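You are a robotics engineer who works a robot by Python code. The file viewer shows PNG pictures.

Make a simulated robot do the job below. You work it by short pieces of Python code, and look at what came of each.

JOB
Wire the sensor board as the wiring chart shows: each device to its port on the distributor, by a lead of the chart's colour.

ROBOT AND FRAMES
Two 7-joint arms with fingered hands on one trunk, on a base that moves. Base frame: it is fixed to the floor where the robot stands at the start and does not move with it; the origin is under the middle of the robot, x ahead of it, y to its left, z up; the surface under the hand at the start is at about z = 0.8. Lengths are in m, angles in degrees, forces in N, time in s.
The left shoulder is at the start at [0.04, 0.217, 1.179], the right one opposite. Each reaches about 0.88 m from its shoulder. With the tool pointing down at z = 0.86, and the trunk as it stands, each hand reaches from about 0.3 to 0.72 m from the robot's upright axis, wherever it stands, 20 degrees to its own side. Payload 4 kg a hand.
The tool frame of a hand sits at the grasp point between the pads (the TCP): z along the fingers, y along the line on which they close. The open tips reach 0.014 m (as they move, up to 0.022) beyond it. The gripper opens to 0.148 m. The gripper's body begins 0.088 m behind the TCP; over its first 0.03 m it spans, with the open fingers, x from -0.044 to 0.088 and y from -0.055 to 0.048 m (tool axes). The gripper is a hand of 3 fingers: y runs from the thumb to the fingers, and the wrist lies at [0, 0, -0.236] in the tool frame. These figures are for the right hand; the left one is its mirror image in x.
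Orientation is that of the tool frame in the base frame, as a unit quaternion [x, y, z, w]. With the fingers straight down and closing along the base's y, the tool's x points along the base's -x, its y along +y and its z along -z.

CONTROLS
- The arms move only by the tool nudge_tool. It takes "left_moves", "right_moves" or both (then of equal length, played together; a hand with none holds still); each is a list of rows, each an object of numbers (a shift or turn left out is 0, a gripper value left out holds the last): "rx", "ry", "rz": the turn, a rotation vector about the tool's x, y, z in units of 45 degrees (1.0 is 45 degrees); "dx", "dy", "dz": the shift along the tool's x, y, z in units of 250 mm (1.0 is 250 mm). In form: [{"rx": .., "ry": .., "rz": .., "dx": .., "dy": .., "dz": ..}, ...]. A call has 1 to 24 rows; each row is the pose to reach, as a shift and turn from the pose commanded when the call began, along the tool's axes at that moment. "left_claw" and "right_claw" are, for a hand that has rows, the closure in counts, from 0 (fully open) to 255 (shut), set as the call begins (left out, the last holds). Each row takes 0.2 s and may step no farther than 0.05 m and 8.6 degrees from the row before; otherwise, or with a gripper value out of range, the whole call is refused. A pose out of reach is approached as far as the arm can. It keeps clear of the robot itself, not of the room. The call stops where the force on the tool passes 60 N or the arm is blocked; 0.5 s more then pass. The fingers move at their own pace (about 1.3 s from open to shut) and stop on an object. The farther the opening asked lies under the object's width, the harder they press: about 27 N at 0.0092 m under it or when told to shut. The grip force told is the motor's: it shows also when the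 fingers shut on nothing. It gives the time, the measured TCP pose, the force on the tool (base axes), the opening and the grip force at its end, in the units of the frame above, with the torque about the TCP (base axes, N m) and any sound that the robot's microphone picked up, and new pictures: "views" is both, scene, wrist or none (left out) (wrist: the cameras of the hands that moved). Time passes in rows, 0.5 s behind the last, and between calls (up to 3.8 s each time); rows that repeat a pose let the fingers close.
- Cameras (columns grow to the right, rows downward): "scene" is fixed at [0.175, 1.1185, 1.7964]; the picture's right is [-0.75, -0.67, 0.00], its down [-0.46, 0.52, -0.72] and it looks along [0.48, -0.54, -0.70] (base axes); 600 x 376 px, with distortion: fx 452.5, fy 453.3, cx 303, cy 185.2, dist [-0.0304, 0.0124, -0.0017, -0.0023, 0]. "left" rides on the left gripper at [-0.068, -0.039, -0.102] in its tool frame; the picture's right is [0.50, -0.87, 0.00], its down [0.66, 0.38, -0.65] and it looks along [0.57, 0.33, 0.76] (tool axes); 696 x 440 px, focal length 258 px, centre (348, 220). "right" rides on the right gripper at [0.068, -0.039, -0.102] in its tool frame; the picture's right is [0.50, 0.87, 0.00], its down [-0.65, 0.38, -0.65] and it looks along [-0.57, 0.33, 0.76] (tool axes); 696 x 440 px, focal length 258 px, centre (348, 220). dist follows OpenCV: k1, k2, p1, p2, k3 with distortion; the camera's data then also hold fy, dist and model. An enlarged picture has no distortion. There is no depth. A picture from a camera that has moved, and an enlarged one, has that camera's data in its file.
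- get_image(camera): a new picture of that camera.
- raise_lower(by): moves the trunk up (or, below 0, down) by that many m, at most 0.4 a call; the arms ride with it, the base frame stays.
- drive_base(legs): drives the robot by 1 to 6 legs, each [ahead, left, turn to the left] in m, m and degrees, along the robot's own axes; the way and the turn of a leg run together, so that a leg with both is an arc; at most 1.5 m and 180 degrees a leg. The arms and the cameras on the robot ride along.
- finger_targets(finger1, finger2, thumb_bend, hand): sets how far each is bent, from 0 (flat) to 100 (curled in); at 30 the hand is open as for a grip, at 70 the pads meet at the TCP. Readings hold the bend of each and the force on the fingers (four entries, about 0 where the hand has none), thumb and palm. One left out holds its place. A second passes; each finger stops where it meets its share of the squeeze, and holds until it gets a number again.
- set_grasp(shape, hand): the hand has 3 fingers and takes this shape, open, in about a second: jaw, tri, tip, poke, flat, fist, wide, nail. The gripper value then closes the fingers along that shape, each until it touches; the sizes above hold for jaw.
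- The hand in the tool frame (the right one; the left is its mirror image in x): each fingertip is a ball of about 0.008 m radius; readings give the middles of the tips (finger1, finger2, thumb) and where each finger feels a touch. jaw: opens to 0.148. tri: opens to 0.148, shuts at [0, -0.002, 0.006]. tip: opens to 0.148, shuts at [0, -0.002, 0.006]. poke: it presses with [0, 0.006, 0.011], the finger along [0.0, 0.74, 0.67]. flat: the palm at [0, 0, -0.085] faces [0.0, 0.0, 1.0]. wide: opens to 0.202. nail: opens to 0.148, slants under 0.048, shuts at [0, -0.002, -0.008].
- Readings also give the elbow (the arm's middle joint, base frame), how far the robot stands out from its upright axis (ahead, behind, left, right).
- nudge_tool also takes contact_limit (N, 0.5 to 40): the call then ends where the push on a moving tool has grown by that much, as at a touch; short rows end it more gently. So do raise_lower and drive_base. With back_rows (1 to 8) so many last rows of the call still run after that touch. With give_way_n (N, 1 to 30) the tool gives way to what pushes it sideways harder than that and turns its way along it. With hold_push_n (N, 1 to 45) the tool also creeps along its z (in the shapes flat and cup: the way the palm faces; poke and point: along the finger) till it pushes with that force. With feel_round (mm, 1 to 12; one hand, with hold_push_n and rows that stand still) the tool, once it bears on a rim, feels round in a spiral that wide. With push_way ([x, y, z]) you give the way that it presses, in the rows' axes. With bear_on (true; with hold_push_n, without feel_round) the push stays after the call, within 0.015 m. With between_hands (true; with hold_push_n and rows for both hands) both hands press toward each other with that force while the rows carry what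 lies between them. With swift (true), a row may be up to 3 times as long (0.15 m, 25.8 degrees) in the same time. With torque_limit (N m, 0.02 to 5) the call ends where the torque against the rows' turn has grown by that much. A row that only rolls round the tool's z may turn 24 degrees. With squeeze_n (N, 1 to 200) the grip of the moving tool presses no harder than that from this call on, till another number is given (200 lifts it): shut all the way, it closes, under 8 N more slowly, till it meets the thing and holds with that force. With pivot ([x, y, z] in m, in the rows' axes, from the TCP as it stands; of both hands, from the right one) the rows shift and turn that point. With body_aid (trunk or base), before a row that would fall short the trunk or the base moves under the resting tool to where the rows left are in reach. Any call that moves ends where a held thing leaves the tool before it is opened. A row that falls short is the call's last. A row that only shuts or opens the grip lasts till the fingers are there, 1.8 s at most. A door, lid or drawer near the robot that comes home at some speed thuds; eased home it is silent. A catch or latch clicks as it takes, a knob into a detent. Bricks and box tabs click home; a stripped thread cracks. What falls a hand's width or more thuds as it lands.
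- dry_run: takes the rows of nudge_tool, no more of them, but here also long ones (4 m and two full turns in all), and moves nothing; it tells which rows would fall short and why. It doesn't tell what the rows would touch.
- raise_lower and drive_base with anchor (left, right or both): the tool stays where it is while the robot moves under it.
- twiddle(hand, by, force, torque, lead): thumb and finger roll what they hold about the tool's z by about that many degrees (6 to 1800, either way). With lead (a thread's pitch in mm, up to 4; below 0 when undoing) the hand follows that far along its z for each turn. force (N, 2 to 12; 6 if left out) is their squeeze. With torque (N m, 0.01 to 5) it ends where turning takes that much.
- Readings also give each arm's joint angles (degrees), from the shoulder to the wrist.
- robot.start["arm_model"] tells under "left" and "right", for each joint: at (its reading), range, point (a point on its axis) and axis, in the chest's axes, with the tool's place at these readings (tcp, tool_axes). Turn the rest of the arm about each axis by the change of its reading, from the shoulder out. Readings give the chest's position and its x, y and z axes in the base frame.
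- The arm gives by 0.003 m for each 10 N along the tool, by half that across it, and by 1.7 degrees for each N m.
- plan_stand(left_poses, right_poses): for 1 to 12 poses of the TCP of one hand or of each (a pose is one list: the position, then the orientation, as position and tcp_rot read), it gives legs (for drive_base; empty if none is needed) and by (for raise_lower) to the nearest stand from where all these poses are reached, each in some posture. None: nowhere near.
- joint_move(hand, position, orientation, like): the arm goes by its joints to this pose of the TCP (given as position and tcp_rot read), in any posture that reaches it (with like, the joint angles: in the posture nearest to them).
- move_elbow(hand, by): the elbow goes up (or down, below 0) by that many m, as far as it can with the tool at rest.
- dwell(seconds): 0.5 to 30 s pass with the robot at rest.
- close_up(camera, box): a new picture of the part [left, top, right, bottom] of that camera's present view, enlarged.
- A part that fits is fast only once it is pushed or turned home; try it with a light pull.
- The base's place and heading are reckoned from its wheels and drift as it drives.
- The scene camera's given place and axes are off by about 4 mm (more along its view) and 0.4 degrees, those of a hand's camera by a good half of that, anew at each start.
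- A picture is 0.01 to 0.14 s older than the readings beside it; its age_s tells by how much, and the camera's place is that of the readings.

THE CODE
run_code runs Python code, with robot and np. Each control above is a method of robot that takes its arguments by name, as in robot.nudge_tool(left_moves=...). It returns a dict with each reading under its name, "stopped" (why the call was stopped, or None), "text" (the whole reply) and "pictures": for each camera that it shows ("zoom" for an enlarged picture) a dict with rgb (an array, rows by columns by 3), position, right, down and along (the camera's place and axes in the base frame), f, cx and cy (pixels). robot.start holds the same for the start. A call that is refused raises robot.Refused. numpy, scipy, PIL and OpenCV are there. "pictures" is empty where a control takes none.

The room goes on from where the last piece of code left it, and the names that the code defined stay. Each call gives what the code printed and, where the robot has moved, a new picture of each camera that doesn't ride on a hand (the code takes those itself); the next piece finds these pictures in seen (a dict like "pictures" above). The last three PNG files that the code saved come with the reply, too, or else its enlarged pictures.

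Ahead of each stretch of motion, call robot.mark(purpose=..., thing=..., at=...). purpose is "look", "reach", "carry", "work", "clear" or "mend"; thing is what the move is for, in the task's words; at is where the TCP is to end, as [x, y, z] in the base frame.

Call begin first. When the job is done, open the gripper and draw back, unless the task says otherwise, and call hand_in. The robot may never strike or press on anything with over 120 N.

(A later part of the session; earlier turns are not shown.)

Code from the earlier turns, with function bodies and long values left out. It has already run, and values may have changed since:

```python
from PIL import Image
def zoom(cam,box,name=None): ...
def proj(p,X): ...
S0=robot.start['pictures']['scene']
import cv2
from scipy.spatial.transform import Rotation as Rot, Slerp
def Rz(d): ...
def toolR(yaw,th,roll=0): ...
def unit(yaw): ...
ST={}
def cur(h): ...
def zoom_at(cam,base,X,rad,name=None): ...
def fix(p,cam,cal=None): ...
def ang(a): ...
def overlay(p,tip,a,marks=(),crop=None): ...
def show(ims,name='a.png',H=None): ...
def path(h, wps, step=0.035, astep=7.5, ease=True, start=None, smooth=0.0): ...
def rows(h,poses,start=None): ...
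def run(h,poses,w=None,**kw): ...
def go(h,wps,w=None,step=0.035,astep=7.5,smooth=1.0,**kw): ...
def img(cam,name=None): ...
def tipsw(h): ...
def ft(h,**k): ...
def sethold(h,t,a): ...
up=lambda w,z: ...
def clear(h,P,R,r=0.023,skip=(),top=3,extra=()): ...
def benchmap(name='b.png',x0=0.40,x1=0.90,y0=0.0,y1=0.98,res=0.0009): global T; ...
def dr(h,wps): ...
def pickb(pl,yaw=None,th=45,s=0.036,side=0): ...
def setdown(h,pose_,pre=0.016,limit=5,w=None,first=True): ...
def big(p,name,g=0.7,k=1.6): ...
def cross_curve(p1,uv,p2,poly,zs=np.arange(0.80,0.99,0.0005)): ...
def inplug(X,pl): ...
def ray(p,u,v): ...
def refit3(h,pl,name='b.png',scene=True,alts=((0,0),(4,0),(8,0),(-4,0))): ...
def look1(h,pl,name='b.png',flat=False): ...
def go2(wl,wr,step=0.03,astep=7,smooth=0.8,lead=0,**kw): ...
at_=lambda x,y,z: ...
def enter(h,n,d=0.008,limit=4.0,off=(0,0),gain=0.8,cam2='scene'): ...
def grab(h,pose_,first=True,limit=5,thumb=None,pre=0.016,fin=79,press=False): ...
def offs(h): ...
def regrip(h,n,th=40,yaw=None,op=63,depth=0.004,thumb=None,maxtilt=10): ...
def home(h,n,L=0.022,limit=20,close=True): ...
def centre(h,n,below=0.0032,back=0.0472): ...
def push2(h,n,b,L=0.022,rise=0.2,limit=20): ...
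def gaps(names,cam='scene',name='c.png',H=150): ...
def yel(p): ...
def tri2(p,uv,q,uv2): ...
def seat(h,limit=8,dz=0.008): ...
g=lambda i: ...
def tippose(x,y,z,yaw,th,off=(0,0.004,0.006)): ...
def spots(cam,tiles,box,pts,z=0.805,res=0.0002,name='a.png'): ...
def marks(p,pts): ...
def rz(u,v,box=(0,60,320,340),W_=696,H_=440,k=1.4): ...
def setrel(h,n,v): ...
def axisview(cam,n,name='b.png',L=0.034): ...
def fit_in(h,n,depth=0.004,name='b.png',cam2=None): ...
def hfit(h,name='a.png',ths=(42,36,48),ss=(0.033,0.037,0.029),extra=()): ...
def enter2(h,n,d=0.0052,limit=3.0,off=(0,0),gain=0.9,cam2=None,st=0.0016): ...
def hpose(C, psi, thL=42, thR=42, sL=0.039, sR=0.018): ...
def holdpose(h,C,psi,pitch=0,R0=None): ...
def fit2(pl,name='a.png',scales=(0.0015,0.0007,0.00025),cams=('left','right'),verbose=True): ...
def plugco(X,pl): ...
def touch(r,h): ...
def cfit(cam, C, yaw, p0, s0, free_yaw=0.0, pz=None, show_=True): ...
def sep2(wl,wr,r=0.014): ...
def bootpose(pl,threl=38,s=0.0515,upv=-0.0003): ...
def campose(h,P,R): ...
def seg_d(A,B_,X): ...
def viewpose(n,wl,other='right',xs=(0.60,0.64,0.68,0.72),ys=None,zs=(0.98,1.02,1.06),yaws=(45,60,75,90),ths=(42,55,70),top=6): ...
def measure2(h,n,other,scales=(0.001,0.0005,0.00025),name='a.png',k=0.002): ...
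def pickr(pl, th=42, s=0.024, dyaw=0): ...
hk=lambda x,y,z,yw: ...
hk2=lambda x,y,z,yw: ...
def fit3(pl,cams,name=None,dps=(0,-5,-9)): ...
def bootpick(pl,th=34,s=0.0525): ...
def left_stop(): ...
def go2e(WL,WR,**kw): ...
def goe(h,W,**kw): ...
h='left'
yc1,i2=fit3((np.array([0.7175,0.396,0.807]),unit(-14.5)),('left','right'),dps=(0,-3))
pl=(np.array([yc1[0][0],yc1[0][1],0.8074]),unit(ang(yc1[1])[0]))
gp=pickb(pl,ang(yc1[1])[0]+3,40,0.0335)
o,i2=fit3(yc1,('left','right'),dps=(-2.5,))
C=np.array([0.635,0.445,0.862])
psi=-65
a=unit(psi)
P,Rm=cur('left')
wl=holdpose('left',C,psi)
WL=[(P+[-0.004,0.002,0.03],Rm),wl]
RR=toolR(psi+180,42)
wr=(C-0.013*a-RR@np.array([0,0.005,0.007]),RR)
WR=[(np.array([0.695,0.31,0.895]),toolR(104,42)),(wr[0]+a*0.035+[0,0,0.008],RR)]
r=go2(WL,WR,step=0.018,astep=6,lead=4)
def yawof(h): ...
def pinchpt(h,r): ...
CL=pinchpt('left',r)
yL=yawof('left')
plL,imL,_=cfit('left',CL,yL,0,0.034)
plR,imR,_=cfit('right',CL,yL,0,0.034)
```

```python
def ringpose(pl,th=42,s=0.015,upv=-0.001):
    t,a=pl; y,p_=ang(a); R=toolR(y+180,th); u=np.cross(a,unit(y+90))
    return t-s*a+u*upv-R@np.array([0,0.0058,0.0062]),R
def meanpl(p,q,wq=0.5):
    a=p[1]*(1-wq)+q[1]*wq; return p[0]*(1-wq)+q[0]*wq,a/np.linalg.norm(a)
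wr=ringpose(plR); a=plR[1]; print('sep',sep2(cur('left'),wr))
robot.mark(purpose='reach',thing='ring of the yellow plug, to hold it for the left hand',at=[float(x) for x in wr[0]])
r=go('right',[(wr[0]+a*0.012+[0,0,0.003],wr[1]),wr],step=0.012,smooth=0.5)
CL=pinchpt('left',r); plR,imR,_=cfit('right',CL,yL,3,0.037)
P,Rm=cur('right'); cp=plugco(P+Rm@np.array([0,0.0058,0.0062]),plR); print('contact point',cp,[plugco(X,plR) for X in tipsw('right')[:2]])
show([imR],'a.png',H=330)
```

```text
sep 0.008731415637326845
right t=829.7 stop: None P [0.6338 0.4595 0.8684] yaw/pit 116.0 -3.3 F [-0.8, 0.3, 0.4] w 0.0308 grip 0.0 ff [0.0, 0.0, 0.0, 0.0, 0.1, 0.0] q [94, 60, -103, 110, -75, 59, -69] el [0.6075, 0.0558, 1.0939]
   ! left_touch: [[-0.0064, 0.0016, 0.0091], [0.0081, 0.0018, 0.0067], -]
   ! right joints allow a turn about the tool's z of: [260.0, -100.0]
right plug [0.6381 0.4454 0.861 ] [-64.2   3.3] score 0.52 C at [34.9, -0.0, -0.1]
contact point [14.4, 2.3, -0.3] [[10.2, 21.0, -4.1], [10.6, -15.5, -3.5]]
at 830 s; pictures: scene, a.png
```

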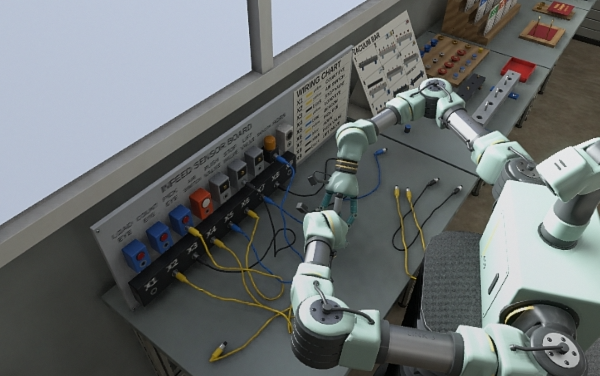

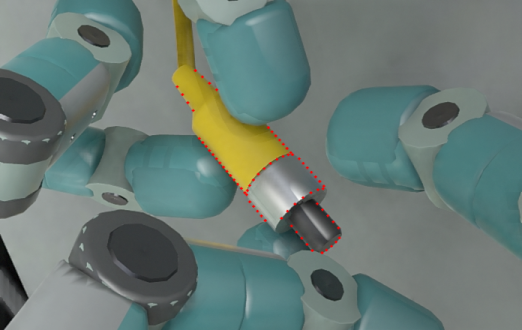

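```python
P,Rm=cur('right'); t,a=plR; l=unit(ang(a)[0]+90)
run('right',[(P-l*0.0028+a*0.001+[0,0,-0.0008],Rm)])
r=ft('right',finger1=80,finger2=80); print(ST['left_finger forces'],ST['left_force'])
fr=ST['right_finger forces'][:2]; tpR=np.array(ST['right_fingertips'])
def crfit(r,p0=5,s0=0.014):
    CR=pinchpt('right',r); yR=yawof('right')-180
    plR,imR,_=cfit('right',CR,yR,p0,s0); plL,imL,_=cfit('left',CR,yR,p0,s0)
    print('left tips',[plugco(X,plL) for X in tipsw('left')[:2]]); show([imL,imR],'a.png',H=330); return plL,plR
if min(fr)>7 and abs(tpR[0,0]-tpR[1,0])>0.022:
    robot.mark(purpose='reach',thing='boot of the yellow plug',at=[float(x) for x in cur('left')[0]-a*0.016])
    r=ft('left',finger1=63,finger2=63); print(ST['right_finger forces'])
plL,plR=crfit(r,8)
```

```text
right t=830.4 stop: None P [0.6315 0.4563 0.8684] yaw/pit 116.0 -3.3 F [0.0, 0.7, 0.9] w 0.0308 grip 0.0 ff [0.0, 0.0, 0.0, 0.0, 0.0, 0.1] q [94, 60, -103, 110, -75, 59, -69] el [0.6043, 0.053, 1.0956]
   ! left_touch: [[-0.0063, 0.0022, 0.0078], [0.0088, 0.0021, 0.0071], -]
   ! right joints allow a turn about the tool's z of: [260.0, -100.0]
right t=831.7 P [0.6321 0.4568 0.8676] F [1.1, -1.4, -0.1] ff [12.5, 11.6, 0.1, 0.1, 0.1, 0.0] grip 12.1 tips [[0.0126, 0.0042, 0.0031], [-0.0112, 0.0024, 0.0018], [0.0001, 0.0271, -0.036]] [69.0, 70.0, 100.0] z [0.8625 0.8646 0.8765] ['left_touch: [[-0.0075, 0.0021, 0.0078], [0.0086, 0.0003, 0.0063], -]', 'right_touch: [[0.0083, 0.003, 0.0022], [-0.0052, 0.0012, 0.0015], -]']
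[6.8, 7.9, 0.0, 0.0, 0.0, 0.1] [-1.5, 1.9, 2.6]
left t=832.6 P [0.6224 0.4804 0.8688] F [-1.0, 1.0, -0.3] ff [0.0, 0.1, 0.0, 0.1, 0.0, 0.0] grip 0.0 tips [[-0.0189, 0.0101, 0.0065], [0.0187, 0.01, 0.0061], [0.0011, 0.0244, -0.0286]] [63.0, 63.0, 96.0] z [0.8573 0.8579 0.8757] ['right_touch: [[0.0079, 0.0022, 0.0019], [-0.0059, 0.0018, -0.0001], -]']
[11.7, 11.5, 0.0, 0.1, 0.0, 0.0]
right plug [0.6361 0.4463 0.8675] [-63.9   5.4] score 0.45 C at [11.2, 1.2, -1.3]
left plug [0.6358 0.4443 0.8688] [-63.3   7.5] score 0.32 C at [13.0, 2.4, -1.9]
left tips [[42.8, 23.1, -6.0], [43.6, -14.5, -5.3]]
at 833 s; pictures: scene, a.png
```

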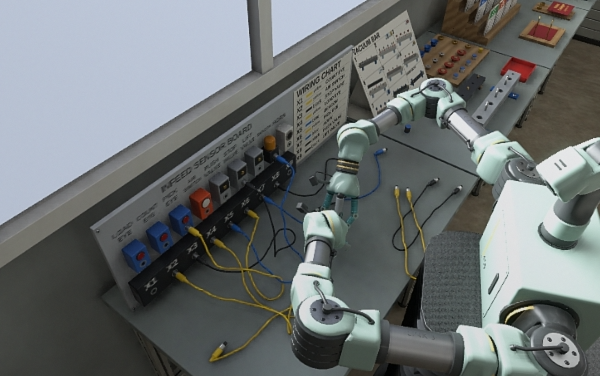

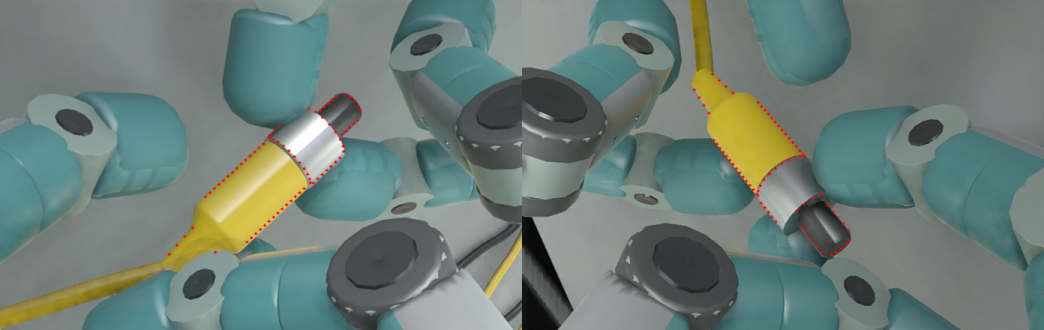

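```python
plm=(plL[0]+unit(ang(plL[1])[0]+90)*0.001+[0,0,0.001],plL[1])
w=bootpose(plm,threl=34,s=0.051,upv=0.0); print('sep',sep2(w,cur('right')))
r=go('left',[w],step=0.007,astep=4)
plL,plR=crfit(r,7,0.012)
P,Rm=cur('left'); X=P+Rm@np.array([0,0.0048,0.006]); print('contact point L',plugco(X,plL),'R',plugco(X,plR))
zs=fix(zoom_at('scene',fix(S0,'scene'),X,0.04),'scene'); Image.fromarray(marks(zs,list(tipsw('left')[:2])+list(tipsw('right')[:2]))).save('b.png')
```

```text
sep 0.02157112264529064
left t=833.8 stop: None P [0.613  0.4901 0.8706] yaw/pit -63.4 -3.2 F [-0.4, -0.6, -0.2] w 0.0261 grip 0.1 ff [0.0, 0.1, 0.0, 0.1, 0.0, 0.1] q [96, 16, -105, 102, -91, 40, -19] el [0.3705, 0.8404, 1.1154]
   ! right_touch: [[0.008, 0.0018, 0.0016], [-0.0062, 0.0009, 0.0], -]
   ! left joints allow a turn about the tool's z of: [150.0, -190.0]
right plug [0.6366 0.4462 0.868 ] [-63.8   5.7] score 0.50 C at [12.2, 0.7, -0.7]
left plug [0.6358 0.4456 0.8688] [-63.6   6.6] score 0.48 C at [12.5, 1.7, -1.3]
left tips [[54.1, 17.7, -3.4], [54.7, -18.5, -3.3]]
contact point L [49.9, -0.6, -0.2] R [49.7, -1.8, -0.2]
at 834 s; pictures: scene, a.png, b.png
```

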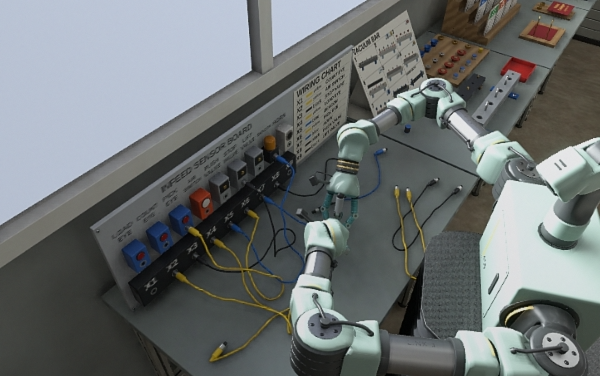

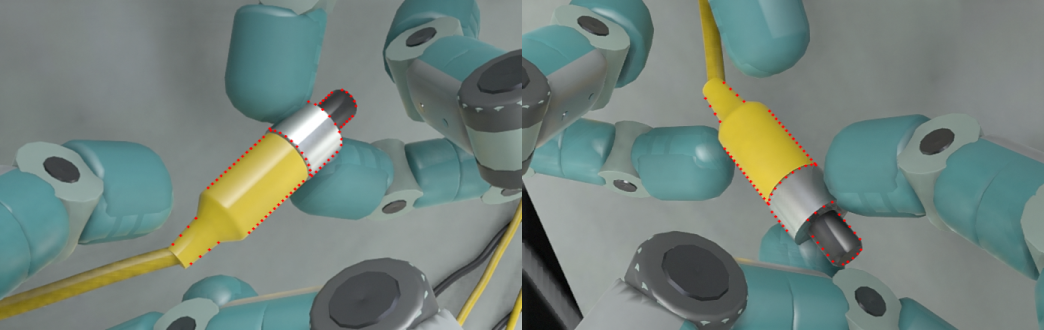

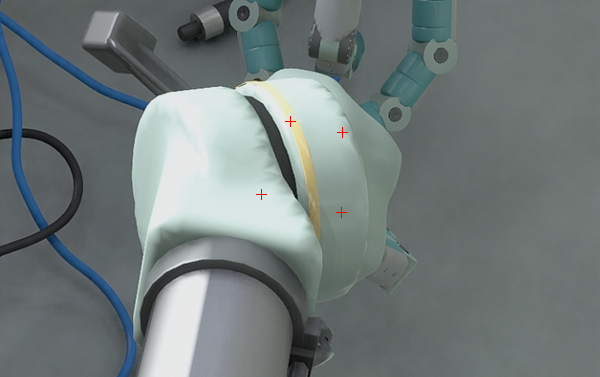

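```python
robot.mark(purpose='reach',thing='boot of the yellow plug for the AIR SWITCH',at=list(cur('left')[0]))
r=ft('left',finger1=80,finger2=80)
print([plugco(X,plL) for X in tipsw('left')[:2]], touch(r,'left'))
print(ST['right_finger forces'],ST['right_force'])
```

```text
left t=835.1 P [0.6131 0.49   0.8702] F [0.2, 0.0, -0.1] ff [0.0, 0.0, 0.1, 0.1, 0.0, 0.0] grip 0.0 tips [[-0.0042, -0.0034, -0.0026], [0.0038, -0.002, -0.0028], [0.0002, 0.0251, -0.0312]] [74.0, 75.0, 98.0] z [0.8744 0.8736 0.8767] []
[[48.1, 3.6, 11.2], [49.4, -4.4, 10.5]] None
[0.1, 0.0, 0.1, 0.1, 0.1, 0.0] [0.4, -0.4, 0.5]
at 835 s; pictures: scene
```

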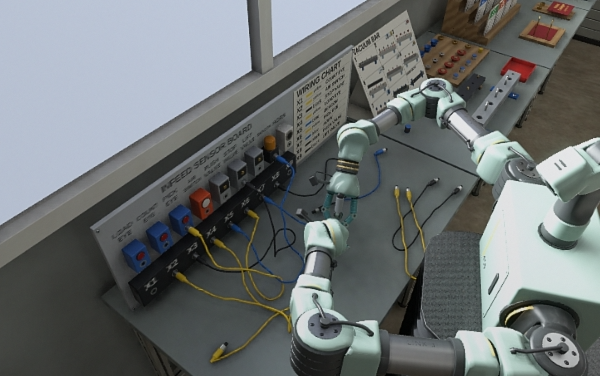

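```python
print(r['text'][:1500])
print(ST['right_fingertips'],ST['right_bend'])
a=img('left'); b=img('right'); show([g(a['rgb']),g(b['rgb'])],'a.png')
benchmap('b.png',0.45,0.85,0.25,0.75,0.0005)
```

```text
clock: 835.1
left_position: [0.6131, 0.49, 0.8702]
left_tcp_rot: [-0.215, 0.909, -0.347, 0.082]
left_force: [0.2, 0.0, -0.1]
left_mean force: [0.41, 0.17, -0.4]
left_torque: [0.03, -0.02, 0.02]
left_width: 0.0254
left_grasp_force: 0.0
left_shape: fingers
left_bend: [74.0, 75.0, 98.0]
left_finger forces: [0.0, 0.0, 0.1, 0.1, 0.0, 0.0]
left_fingertips: [[-0.0042, -0.0034, -0.0026], [0.0038, -0.002, -0.0028], [0.0002, 0.0251, -0.0312]]
left_joint angles: [95.9, 15.7, -105.1, 102.2, -91.4, 39.7, -19.4]
left_elbow: [0.3705, 0.8404, 1.1154]
right_position: [0.6308, 0.4574, 0.8662]
right_tcp_rot: [0.91, 0.211, -0.079, -0.347]
right_force: [0.4, -0.4, 0.5]
right_mean force: [-0.03, 0.11, -0.02]
right_torque: [0.02, 0.0, -0.01]
right_width: 0.0273
right_grasp_force: 0.1
right_shape: fingers
right_bend: [73.0, 74.0, 99.0]
right_finger forces: [0.1, 0.0, 0.1, 0.1, 0.1, 0.0]
right_fingertips: [[0.0063, 0.0014, -0.0014], [-0.0044, 0.0002, -0.0025], [0.0006, 0.0275, -0.0336]]
right_joint angles: [93.7, 60.4, -102.8, 110.4, -74.8, 58.8, -69.0]
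right_elbow: [0.6043, 0.053, 1.0956]
trunk travel left (down, up): [-0.257, 0.249]
robot x, y, heading: [0.1439, 0.4034, 27.3]
stands out: [0.548, 0.276, 0.348, 0.594]
chest position: [0.1546, 0.4039, 1.0858]
chest axes: [[0.8883, 0.4592, -0.0045], [-0.4592, 0.8883, 0.0014], [0.0047, 0.0009, 1.0]]
[[0.0063, 0.0014, -0.0014], [-0.0044, 0.0002, -0.0025], [0.0006, 0.0275, -0.0336]] [73.0, 74.0, 99.0]
at 835 s; pictures: a.png, b.png
```

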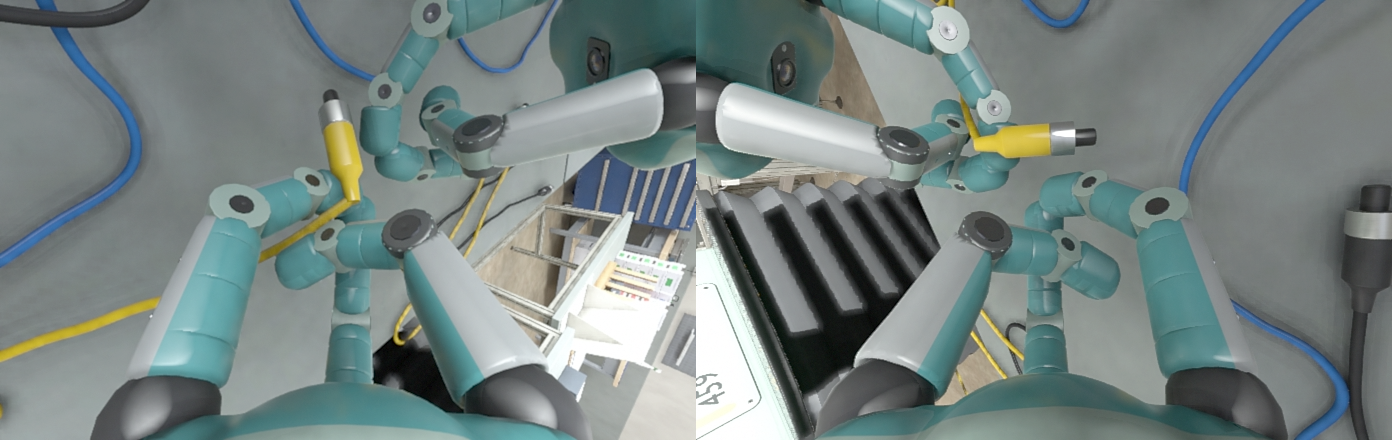

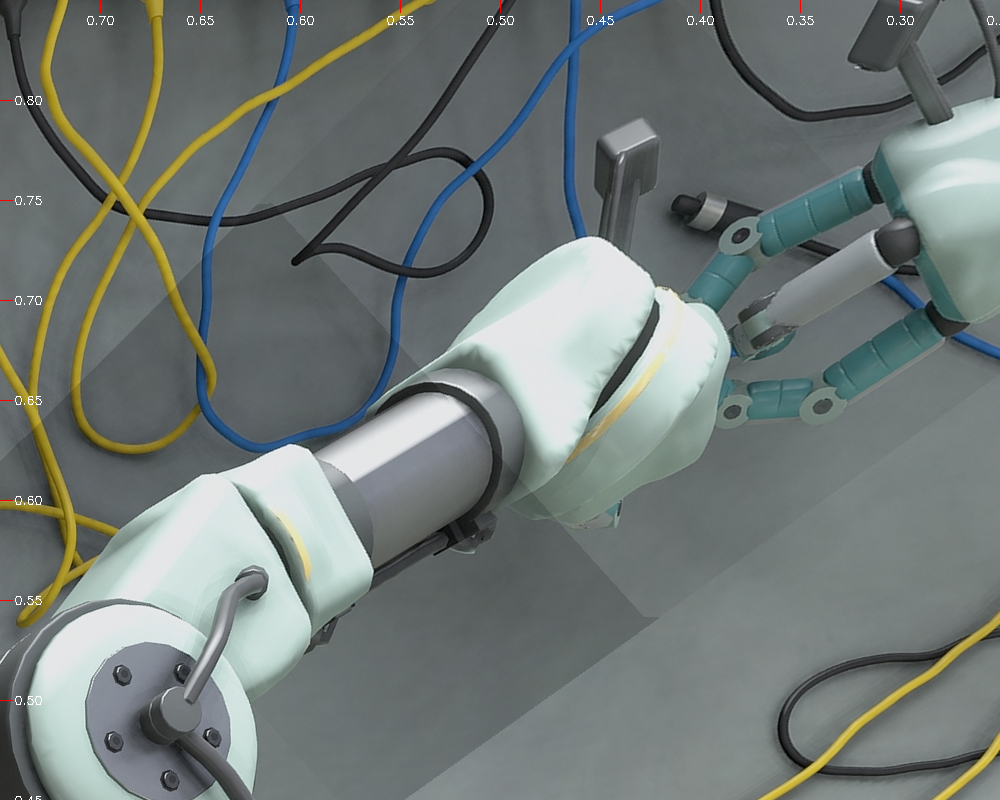

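```python
A=fix(img('left'),'left'); B=fix(img('right'),'right')
n_,e1=tri2(A,(330,92),B,(1095-696,137)); b_,e2=tri2(A,(353,198),B,(977-696,144))
print(n_,e1,b_,e2,np.linalg.norm(n_-b_),ang((n_-b_)/np.linalg.norm(n_-b_)))
print(tipsw('left'),tipsw('right'))
za=zoom('left',(220,70,460,300)); zb=zoom('right',(200,60,440,230))
show([g(za['rgb']),g(zb['rgb'])],'a.png',H=440)
```

```text
[0.6628 0.4781 0.8547] 4.768874690854194e-06 [0.6195 0.4956 0.8853] 0.0008666276459713243 0.05584863937279129 (np.float64(-21.936180001308312), np.float64(-33.24541743618836))
[[0.6172 0.4912 0.8744]
 [0.6095 0.4886 0.8736]
 [0.5952 0.5252 0.8767]] [[0.6373 0.4584 0.8663]
 [0.6276 0.4538 0.8679]
 [0.6502 0.4191 0.873 ]]
at 835 s; pictures: a.png
```

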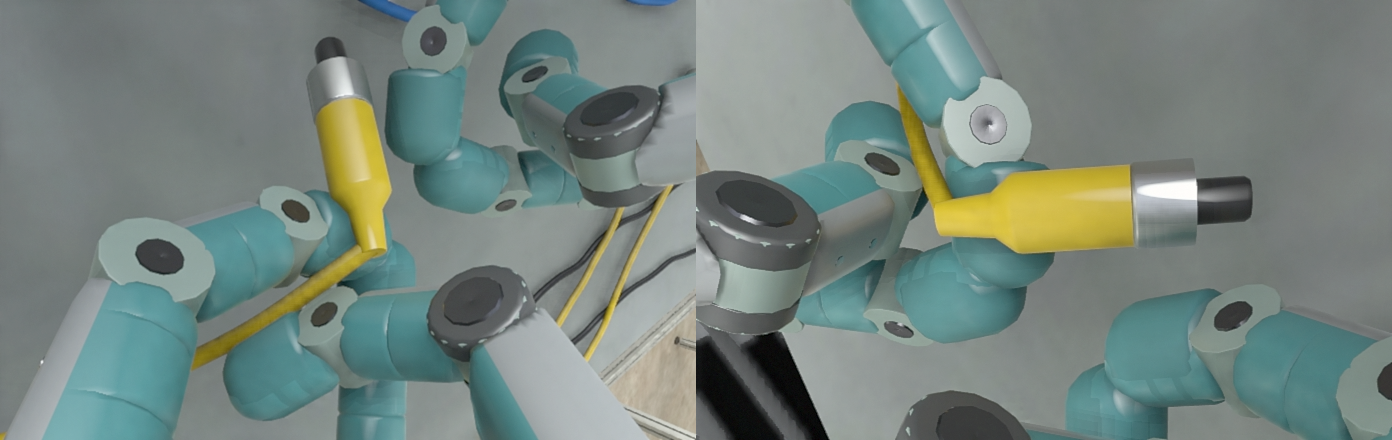

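```python
a0=(n_-b_)/np.linalg.norm(n_-b_)
pl=fit2((n_,a0))
j1,e=tri2(A,(322,182),B,(299,108)); print('left f1 distal joint',j1,e,plugco(j1,pl))
print(robot.start['arm_model']['right'].keys() if isinstance(robot.start['arm_model']['right'],dict) else robot.start['arm_model']['right'])
for h in ('left','right'):
    m=robot.start['arm_model'][h]
    for k,v in m.items(): print(h,k,v)
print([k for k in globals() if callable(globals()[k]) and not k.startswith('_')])
```

```text
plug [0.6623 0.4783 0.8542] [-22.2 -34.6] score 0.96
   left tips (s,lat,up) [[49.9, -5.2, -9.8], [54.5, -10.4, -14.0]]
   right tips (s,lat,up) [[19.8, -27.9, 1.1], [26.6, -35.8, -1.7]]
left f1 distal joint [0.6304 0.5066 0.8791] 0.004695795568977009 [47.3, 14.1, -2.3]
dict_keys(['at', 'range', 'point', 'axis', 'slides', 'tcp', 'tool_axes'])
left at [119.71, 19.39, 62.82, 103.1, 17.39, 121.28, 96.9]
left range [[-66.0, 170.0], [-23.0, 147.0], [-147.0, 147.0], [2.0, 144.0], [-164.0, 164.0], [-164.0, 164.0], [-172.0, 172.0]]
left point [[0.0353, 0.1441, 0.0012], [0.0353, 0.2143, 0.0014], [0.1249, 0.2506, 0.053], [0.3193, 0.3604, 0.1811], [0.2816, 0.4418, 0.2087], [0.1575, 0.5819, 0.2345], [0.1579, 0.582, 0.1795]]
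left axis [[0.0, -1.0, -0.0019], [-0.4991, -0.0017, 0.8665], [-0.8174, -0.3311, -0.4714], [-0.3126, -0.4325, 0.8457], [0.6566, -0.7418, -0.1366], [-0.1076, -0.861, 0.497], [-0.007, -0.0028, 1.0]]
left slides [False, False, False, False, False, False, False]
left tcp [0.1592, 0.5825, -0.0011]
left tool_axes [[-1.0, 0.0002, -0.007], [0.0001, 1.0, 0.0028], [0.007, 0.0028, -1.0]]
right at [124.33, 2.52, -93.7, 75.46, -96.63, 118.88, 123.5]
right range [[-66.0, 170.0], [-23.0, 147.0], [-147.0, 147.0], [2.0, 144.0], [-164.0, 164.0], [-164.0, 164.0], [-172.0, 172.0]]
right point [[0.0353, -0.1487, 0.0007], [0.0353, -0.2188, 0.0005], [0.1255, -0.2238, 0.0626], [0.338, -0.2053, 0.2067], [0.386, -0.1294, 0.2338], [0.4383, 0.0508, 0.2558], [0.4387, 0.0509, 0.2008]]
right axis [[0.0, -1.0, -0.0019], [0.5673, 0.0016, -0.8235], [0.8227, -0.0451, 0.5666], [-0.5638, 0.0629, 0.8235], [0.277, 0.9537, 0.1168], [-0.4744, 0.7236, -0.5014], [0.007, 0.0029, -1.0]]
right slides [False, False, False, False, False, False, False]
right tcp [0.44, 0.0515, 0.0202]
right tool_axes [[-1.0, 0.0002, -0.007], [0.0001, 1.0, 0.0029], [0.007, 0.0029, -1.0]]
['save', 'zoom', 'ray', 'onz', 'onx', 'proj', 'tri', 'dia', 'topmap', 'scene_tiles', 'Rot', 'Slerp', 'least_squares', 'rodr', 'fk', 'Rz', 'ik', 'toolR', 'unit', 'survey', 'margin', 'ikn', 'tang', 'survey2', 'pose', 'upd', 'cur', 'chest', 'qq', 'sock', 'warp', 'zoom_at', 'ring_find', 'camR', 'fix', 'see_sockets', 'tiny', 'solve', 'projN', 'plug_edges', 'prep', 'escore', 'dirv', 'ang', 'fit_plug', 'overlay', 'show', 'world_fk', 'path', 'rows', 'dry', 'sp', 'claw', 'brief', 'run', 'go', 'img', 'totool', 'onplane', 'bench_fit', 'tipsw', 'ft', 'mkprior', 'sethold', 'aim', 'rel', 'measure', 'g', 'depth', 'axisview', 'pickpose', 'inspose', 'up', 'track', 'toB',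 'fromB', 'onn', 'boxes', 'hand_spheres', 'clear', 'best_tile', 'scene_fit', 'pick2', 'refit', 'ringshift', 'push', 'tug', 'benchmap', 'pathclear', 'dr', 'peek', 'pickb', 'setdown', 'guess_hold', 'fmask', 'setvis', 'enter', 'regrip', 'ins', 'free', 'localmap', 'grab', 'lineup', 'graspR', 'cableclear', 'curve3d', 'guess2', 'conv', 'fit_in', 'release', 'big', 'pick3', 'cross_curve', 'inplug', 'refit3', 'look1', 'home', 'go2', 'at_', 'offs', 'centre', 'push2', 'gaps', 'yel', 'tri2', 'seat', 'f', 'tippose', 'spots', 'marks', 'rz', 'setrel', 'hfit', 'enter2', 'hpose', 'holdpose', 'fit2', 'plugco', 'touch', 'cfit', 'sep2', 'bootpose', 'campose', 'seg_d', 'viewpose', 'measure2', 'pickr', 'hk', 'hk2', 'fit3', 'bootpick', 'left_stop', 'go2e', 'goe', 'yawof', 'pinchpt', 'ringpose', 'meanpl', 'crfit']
at 835 s; pictures: a.png
```

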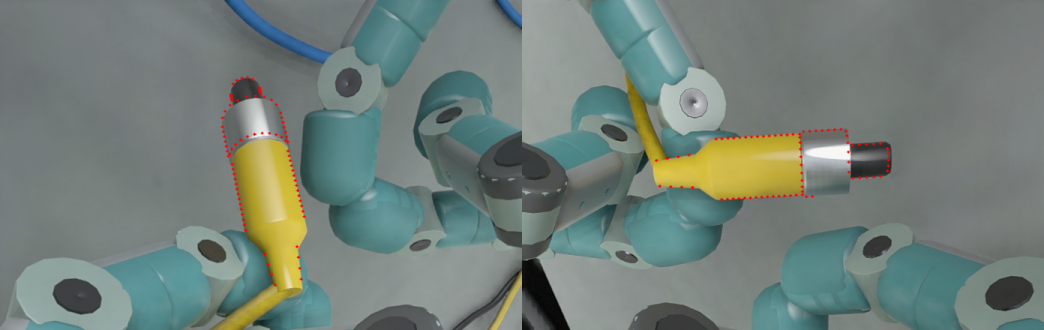

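```python
t,a=pl; P,Rm=cur('right'); z0=Rm[:,2]-(Rm[:,2]@a)*a; z0/=np.linalg.norm(z0)
def revpose(pl,z0,threl,s,off=(0,0.007,0.0072)):
    t,a=pl; c,sn=np.cos(np.radians(threl)),np.sin(np.radians(threl)); z=z0*c-a*sn; y=a*c+z0*sn; R=np.c_[np.cross(y,z),y,z]
    return t-s*a-R@np.array(off),R
wp=revpose(pl,z0,22,0.021); pre=(wp[0]-0.026*z0,wp[1])
print(wp[0],np.degrees(Rot.from_matrix(wp[1]@Rm.T).magnitude()),'sep',sep2(cur('left'),wp,0.02),sep2(cur('left'),pre,0.02),clear('right',*wp))
robot.mark(purpose='mend',thing='yellow plug for the AIR SWITCH',at=list(wp[0]))
mid=(P-0.012*z0*0+[0,0,0.012],Rm)
ps=path('right',[pre,wp],0.02,7,smooth=0.5)
for Pp,Rp in ps:
    print([plugco(Pp+Rp@np.array([sx*0.022,0.0125,0.009]),pl) for sx in (1,-1)],round(sep2(cur('left'),(Pp,Rp),0.024),3))
dr('right',[pre,wp])
```

```text
[0.6463 0.4804 0.8751] 40.12211724555781 sep 0.013989917001960764 0.0346748336832592 ['wrist2-dev9 39', 'f21-bench 47', 'wrist2-plugD8 56']
[[2.7, -14.3, -1.7], [24.8, -48.4, -18.6]] 0.026
[[4.6, -9.7, 3.3], [23.3, -45.6, -13.8]] 0.027
[[6.6, -5.3, 8.5], [21.8, -42.8, -9.0]] 0.027
[[8.9, -1.2, 13.7], [20.3, -39.7, -4.2]] 0.029
[[11.3, 2.7, 19.0], [19.0, -36.5, 0.6]] 0.031
[[13.9, 6.4, 24.3], [17.7, -33.1, 5.4]] 0.034
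[[16.6, 10.7, 26.2], [16.6, -28.7, 6.6]] 0.034
[[16.6, 17.5, 14.2], [16.6, -21.9, -5.3]] 0.023
[[16.6, 21.4, 6.4], [16.6, -18.0, -13.1]] 0.017
every row is in reach
at 835 s; pictures: scene
```

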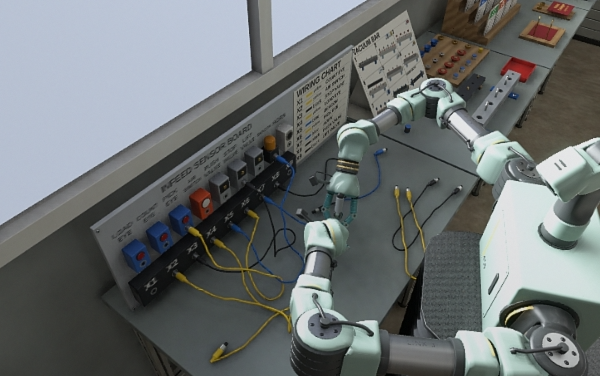

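```python
pre=(wp[0]-0.028*z0,wp[1])
r=go('right',[pre],step=0.02,astep=7)
ft('right',finger1=62,finger2=62)
pl=fit2(pl)
```

```text
right t=837.2 stop: None P [0.6543 0.4631 0.8974] yaw/pit 147.4 14.1 F [0.2, -0.5, -0.2] w 0.027 grip 0.1 ff [0.0, 0.0, 0.1, 0.0, 0.0, 0.1] q [80, 56, -90, 87, -55, 82, -136] el [0.618, 0.0827, 1.0508]
   ! right joints allow a turn about the tool's z of: [330.0, -40.0]
right t=838.6 P [0.6541 0.4626 0.8969] F [-0.4, 0.7, 0.7] ff [0.1, 0.0, 0.1, 0.0, 0.1, 0.0] grip 0.0 tips [[0.02, 0.0111, 0.0058], [-0.0191, 0.0109, 0.0061], [-0.0005, 0.0269, -0.0328]] [62.0, 62.0, 97.0] z [0.8925 0.8783 0.8902] []
plug [0.6622 0.4791 0.8553] [-21.6 -33.6] score 0.88
   left tips (s,lat,up) [[49.0, -5.2, -9.7], [53.8, -10.4, -13.8]]
   right tips (s,lat,up) [[15.9, 3.8, 34.1], [17.0, -31.0, 16.3]]
at 839 s; pictures: scene, a.png
```

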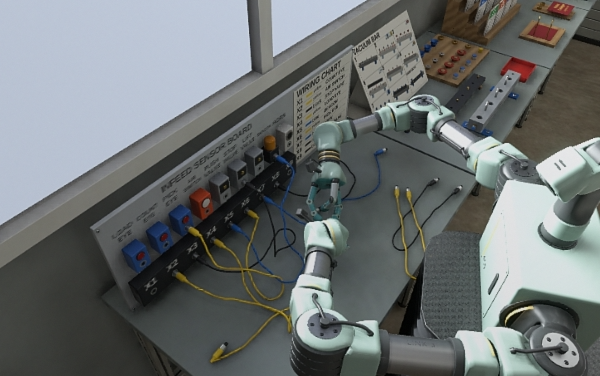

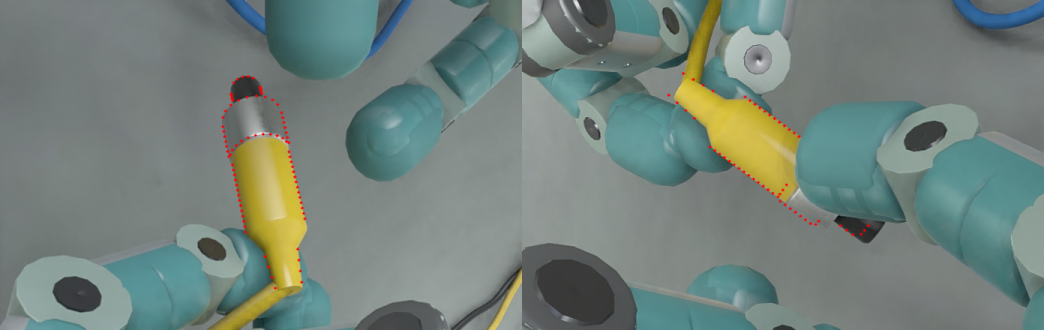

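```python
pl=((pl[0]+t)/2,(pl[1]+a)/np.linalg.norm(pl[1]+a))
z0=z0-(z0@pl[1])*pl[1]; z0/=np.linalg.norm(z0)
wp=revpose(pl,z0,22,0.023,off=(0.0004,0.007,0.0052))
r=go('right',[wp],step=0.012)
pl2=fit2(pl)
print('contact',plugco(cur('right')[0]+cur('right')[1]@np.array([0.0004,0.007,0.006]),pl2),'z0 in plug frame',plugco(pl2[0]+z0*0.001,pl2))
```

```text
right t=840.0 stop: None P [0.6435 0.4828 0.8746] yaw/pit 148.1 12.9 F [0.2, 0.0, 0.5] w 0.0312 grip 0.0 ff [0.0, 0.1, 0.0, 0.0, 0.1, 0.0] q [78, 54, -90, 88, -56, 78, -135] el [0.6167, 0.0957, 1.0396]
   ! right joints allow a turn about the tool's z of: [340.0, -40.0]
plug [0.6641 0.4794 0.8552] [-21.5 -34.4] score 0.95
   left tips (s,lat,up) [[50.3, -6.2, -11.2], [55.0, -11.4, -15.3]]
   right tips (s,lat,up) [[19.7, 17.7, 5.1], [19.8, -17.1, -12.7]]
contact [23.5, -0.4, -2.6] z0 in plug frame [-0.0, 0.5, -0.9]
at 840 s; pictures: scene, a.png
```

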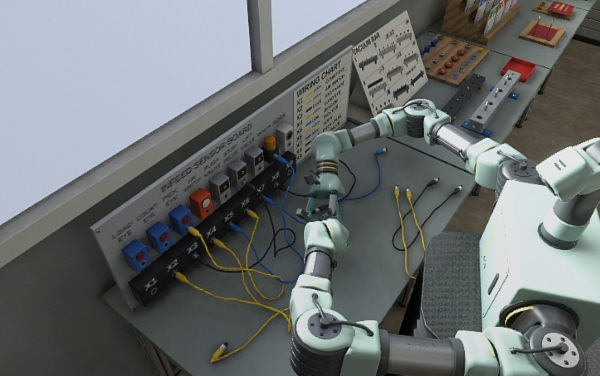

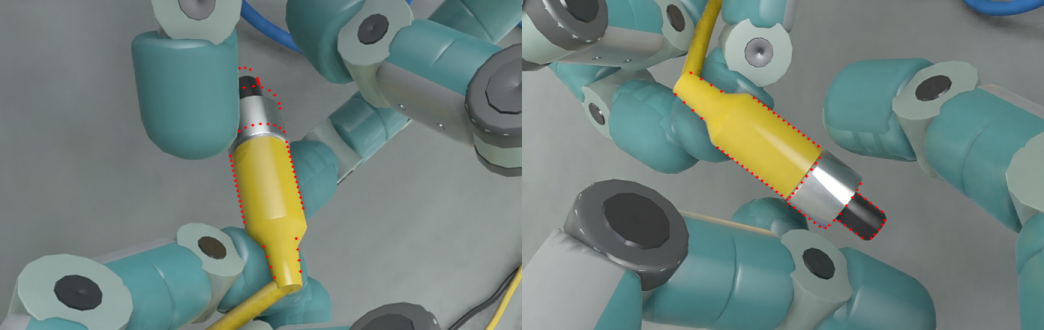

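```python
def tipdraw(p,im,hs=('left','right'),n=3):
    for h in hs:
        for X in tipsw(h)[:n]:
            u=proj(p,X); v=X-p['position']; rr=0.008*p['f']/(v@p['along']); cv2.circle(im,(int(u[0]),int(u[1])),int(rr),(255,0,255) if h=='right' else (0,0,255),1,cv2.LINE_AA)
    return im
pics=[fix(zoom_at(c,fix(img(c),c),pl2[0]-0.025*pl2[1],0.038),c) for c in ('left','right')]
show([tipdraw(p,overlay(p,*pl2),n=2) for p in pics],'a.png')
C=cur('right')[0]+cur('right')[1]@np.array([0.0004,0.007,0.006])
for p in pics:
    nrm=np.cross(pl2[1],pl2[0]-p['position']); nrm/=np.linalg.norm(nrm); print('dist from plane',1000*(C-pl2[0])@nrm,plugco(pl2[0]+nrm*0.001,pl2))
```

```text
dist from plane 1.3937616602602632 [-0.0, 0.8, -0.7]
dist from plane -0.25204384693634957 [0.0, 1.0, -0.1]
at 840 s; pictures: a.png
```

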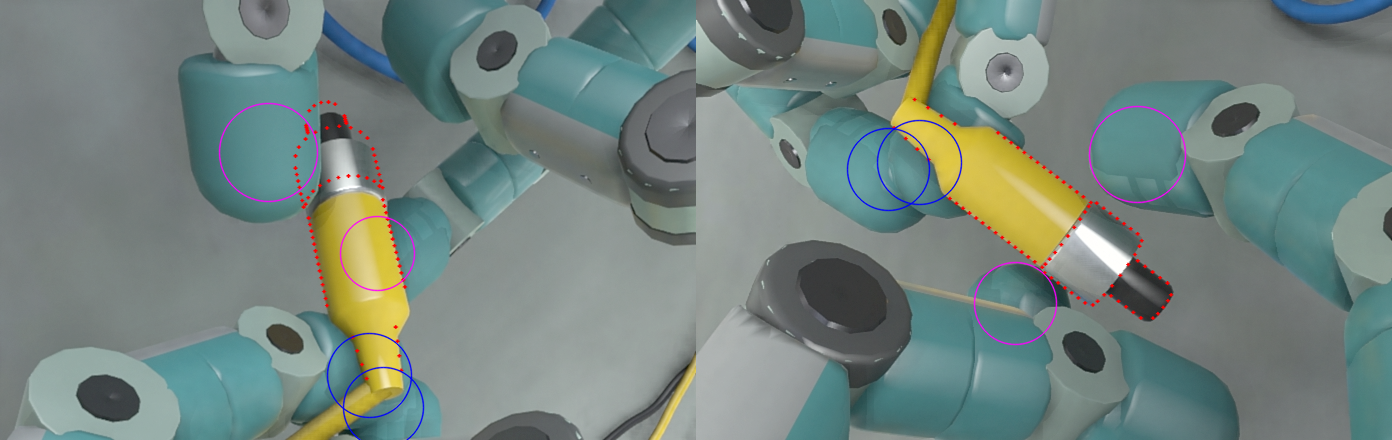

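```python
P,Rm=cur('right'); run('right',[(P-0.001*z0,Rm)])
r=ft('right',finger1=80,finger2=80); print(touch(r,'right'))
pl=fit2(pl2)
```

```text
right t=840.8 stop: None P [0.6452 0.4805 0.8749] yaw/pit 148.2 13.0 F [-1.1, 0.2, 0.0] w 0.0311 grip 0.0 ff [0.0, 0.0, 0.0, 0.1, 0.0, 0.1] q [78, 54, -90, 88, -56, 78, -135] el [0.6214, 0.0916, 1.0377]
   ! right joints allow a turn about the tool's z of: [340.0, -40.0]
right t=842.1 P [0.6453 0.4809 0.8749] F [-1.0, 0.9, 0.7] ff [12.4, 13.0, 0.0, 0.0, 0.0, 0.0] grip 12.8 tips [[0.0115, 0.0024, 0.0017], [-0.0132, 0.0032, 0.0019], [-0.0005, 0.0269, -0.0328]] [70.0, 69.0, 100.0] z [0.8765 0.8665 0.8691] ['right_touch: [[0.0067, 0.0018, 0.0012], [-0.0081, 0.0021, 0.0008], -]']
[[ 0.0067  0.0018  0.0012]
 [-0.0081  0.0021  0.0008]]
plug [0.6636 0.4749 0.8609] [-21.9 -35.2] score 0.81
   left tips (s,lat,up) [[47.9, -2.1, -17.1], [52.5, -7.3, -21.3]]
   right tips (s,lat,up) [[22.3, 10.2, 3.4], [21.3, -11.7, -8.1]]
at 842 s; pictures: scene, a.png
```

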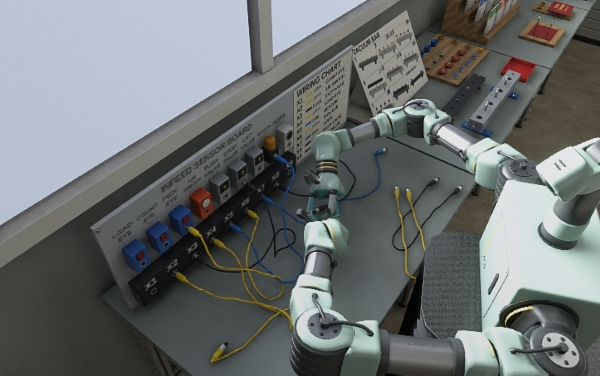

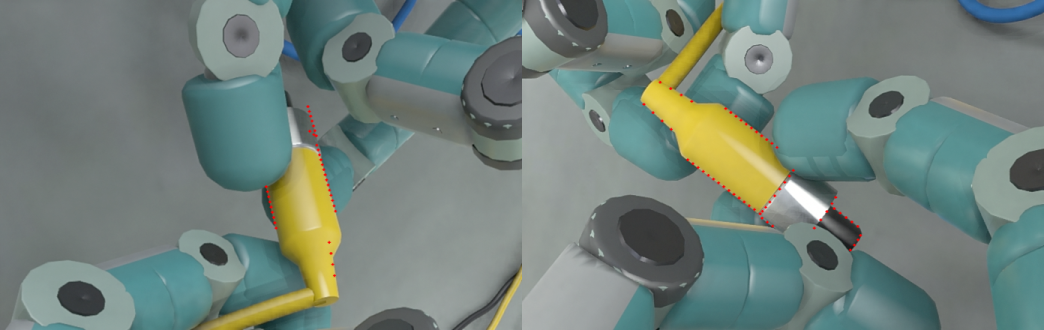

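```python
sethold('right',*pl)
def chuckpose(pl,roll=30,s=0.049,tilt=0):
    t,a=pl; y,p_=ang(a); R=toolR(y,90+p_-tilt)@Rz(roll)
    return t-s*a-R@np.array([0,0,0.006]),R
cp=chuckpose(pl,40); back=(cp[0]-0.035*pl[1],cp[1])
print(cp[0],back[0],np.degrees(Rot.from_matrix(cp[1]@cur('left')[1].T).magnitude()))
P,Rm=cur('left'); w1=(P+Rm@np.array([0,0.004,-0.018]),Rm)
print(sep2(back,cur('right'),0.024),clear('left',*back)); dr('left',[w1,back,cp])
for Pp,Rp in path('left',[w1,back],0.015,7,smooth=0.7):
    print([plugco(Pp+Rp@np.array([sx*0.02,0.011,0.006]),pl) for sx in (1,-1)],round(sep2((Pp,Rp),cur('right'),0.022),3))
```

```text
[0.6219 0.4917 0.8926] [0.5953 0.5023 0.9128] 35.00019265300472
0.05113543951673939 ['f21-bench 85', 'th0-bench 103', 'f11-bench 118']
every row is in reach
[[61.4, -12.6, -40.6], [39.8, 17.3, -25.3]] 0.018
[[69.7, -8.4, -38.5], [48.7, 21.8, -22.7]] 0.023
[[73.1, -7.7, -36.0], [55.6, 23.3, -17.8]] 0.026
[[75.5, -8.2, -33.0], [61.6, 23.4, -12.7]] 0.03
[[77.8, -8.4, -29.9], [67.8, 23.4, -7.7]] 0.035
[[80.3, -8.5, -26.6], [74.2, 23.1, -2.8]] 0.041
[[82.7, -8.4, -23.1], [80.7, 22.7, 2.1]] 0.047
[[84.0, -8.3, -21.3], [84.0, 22.4, 4.4]] 0.05
at 842 s; pictures: scene
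```

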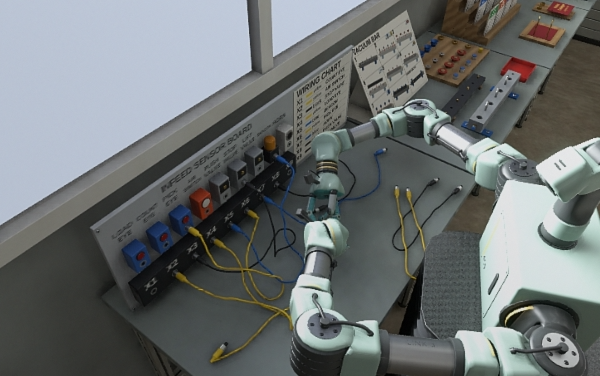

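```python
ft('left',finger1=62,finger2=62)
pl=fit2(pl,name=None); sethold('right',*pl)
A=fix(img('left'),'left'); B=fix(img('right'),'right'); show([g(A['rgb']),g(B['rgb'])],'a.png')
```

```text
left t=843.5 P [0.6132 0.4901 0.8703] F [-0.5, 0.9, -0.2] ff [0.0, 0.0, 0.0, 0.1, 0.0, 0.0] grip 0.0 tips [[-0.0189, 0.0114, 0.0064], [0.0185, 0.0117, 0.006], [0.0008, 0.025, -0.0296]] [62.0, 62.0, 97.0] z [0.8579 0.858  0.8757] ['right_touch: [[0.0068, 0.0022, 0.0008], [-0.008, 0.0016, 0.0007], -]']
plug [0.6636 0.4748 0.8609] [-21.7 -34.9] score 0.82
   left tips (s,lat,up) [[33.6, 12.5, -27.1], [54.4, -15.1, -41.5]]
   right tips (s,lat,up) [[22.3, 10.2, 3.4], [21.4, -11.6, -8.1]]
at 844 s; pictures: scene, a.png
```

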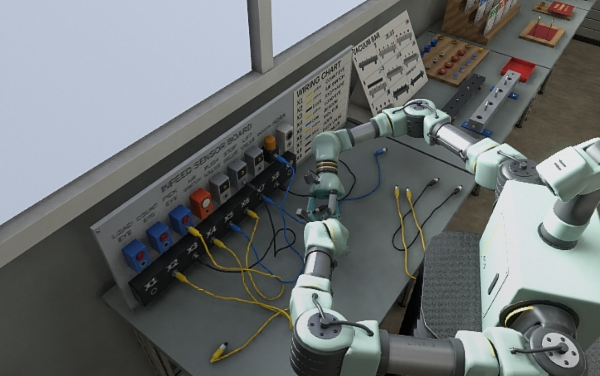

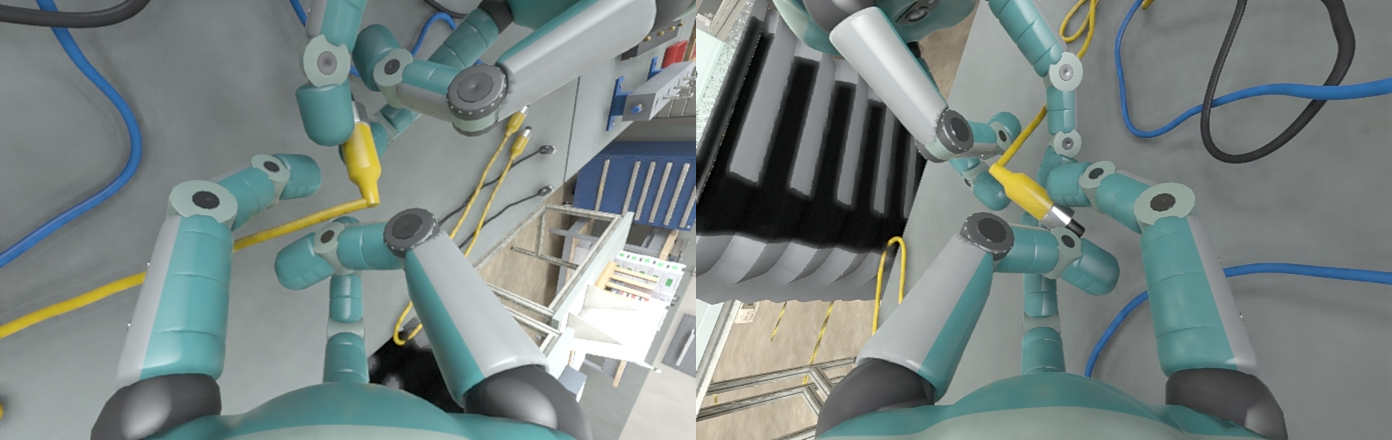

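```python
polyB=[(1000-696,166),(1020-696,142),(1046-696,108),(1065-696,80),(1083-696,52),(1092-696,20),(1095-696,0)]
cord=[]
for uv in [(372,202),(330,214),(280,231),(240,244),(140,279),(60,308),(2,331)]:
    d,X=cross_curve(A,uv,B,polyB); cord.append(X); print(uv,round(d,1),X,plugco(X,pl))
```

```text
(372, 202) 12.1 [0.6177 0.4918 0.8935] [58.8, -1.2, -1.3]
(330, 214) 0.3 [0.6132 0.5042 0.8785] [57.3, 8.6, -18.6]
(280, 231) 0.6 [0.6095 0.5242 0.8665] [59.4, 25.8, -34.6]
(240, 244) 0.5 [0.6076 0.5406 0.859 ] [61.5, 40.4, -45.2]
(140, 279) 0.3 [0.6013 0.5809 0.839 ] [67.1, 75.5, -73.5]
(60, 308) 0.2 [0.5966 0.6118 0.825 ] [72.0, 102.5, -94.1]
(2, 331) 0.3 [0.5942 0.6317 0.8195] [76.8, 120.1, -104.1]
at 844 s; pictures: none, as the robot has not moved
```

```python
def fromplug(c,pl):
    t,a=pl; l=unit(ang(a)[0]+90); u=np.cross(a,l); return t+0.001*(-c[0]*a+c[1]*l+c[2]*u)
cp=chuckpose(pl,35); back=(cp[0]-0.030*pl[1],cp[1])
P,Rm=cur('left'); Rw=Slerp([0,1],Rot.from_matrix([Rm,cp[1]]))(0.4).as_matrix()
w1=(fromplug((49,26,-9),pl)-Rw@np.array(ST['left_fingertips'][0]),Rw)
for Pp,Rp in path('left',[w1,back],0.015,7,smooth=0.4):
    print([plugco(Pp+Rp@np.array(q),pl) for q in (ST['left_fingertips'][0],(0,-0.003,-0.016),(0,-0.04,-0.037))],round(sep2((Pp,Rp),cur('right'),0.02),3))
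robot.mark(purpose='reach',thing='boot of the yellow plug for the AIR SWITCH',at=list(cp[0]))
r=go('left',[w1,back],step=0.015,astep=7,smooth=0.4)
print(ST['right_finger forces'])
ft('left',finger1=60,finger2=60,thumb_bend=60)
pl=fit2(pl,name=None); sethold('right',*pl)
A=fix(img('left'),'left'); B=fix(img('right'),'right'); show([g(A['rgb']),g(B['rgb'])],'a.png')
```

```text
[[38.1, 16.5, -21.7], [65.9, 3.6, -10.5], [81.8, -6.8, 27.5]] 0.013
[[45.6, 23.1, -12.9], [72.9, 7.5, -4.0], [90.5, -5.1, 32.6]] 0.014
[[54.3, 25.4, -7.0], [80.7, 7.3, -0.4], [99.7, -7.7, 34.5]] 0.021
[[63.9, 24.2, -3.5], [89.0, 3.7, 0.8], [109.0, -13.8, 34.0]] 0.03
[[73.7, 22.8, -0.1], [97.0, 0.1, 1.9], [117.8, -19.9, 33.2]] 0.039
[[78.6, 22.0, 1.5], [101.0, -1.7, 2.5], [122.0, -22.9, 32.8]] 0.044
left t=847.8 stop: None P [0.5984 0.5005 0.9079] yaw/pit -45.6 3.9 F [-0.2, -0.4, 0.0] w 0.0261 grip 0.1 ff [0.0, 0.1, 0.0, 0.0, 0.2, 0.1] q [114, 7, -124, 130, 35, -62, -84] el [0.3794, 0.7868, 1.2184]
   ! right_touch: [[0.0074, 0.0016, 0.0014], [-0.0078, 0.0022, 0.0015], -]
   ! left joints allow a turn about the tool's z of: [130.0, -330.0]
[12.4, 13.0, 0.0, 0.0, 0.0, 0.1]
left t=849.1 P [0.5983 0.5003 0.9078] F [0.2, -1.2, -0.6] ff [0.1, 0.1, 0.0, 0.0, 0.1, 0.0] grip 0.0 tips [[-0.0233, 0.0135, 0.0063], [0.0229, 0.013, 0.0064], [0.0006, -0.0255, 0.0048]] [60.0, 60.0, 60.0] z [0.9062 0.8846 0.9218] ['right_touch: [[0.0071, 0.0022, 0.0009], [-0.0079, 0.002, 0.0007], -]']
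plug [0.6626 0.4748 0.8607] [-22.8 -39.4] score 0.76
   left tips (s,lat,up) [[77.7, 25.5, -4.9], [74.9, -12.9, -30.6]]
   right tips (s,lat,up) [[22.1, 10.3, 2.3], [19.9, -11.6, -8.8]]
at 849 s; pictures: scene, a.png
```

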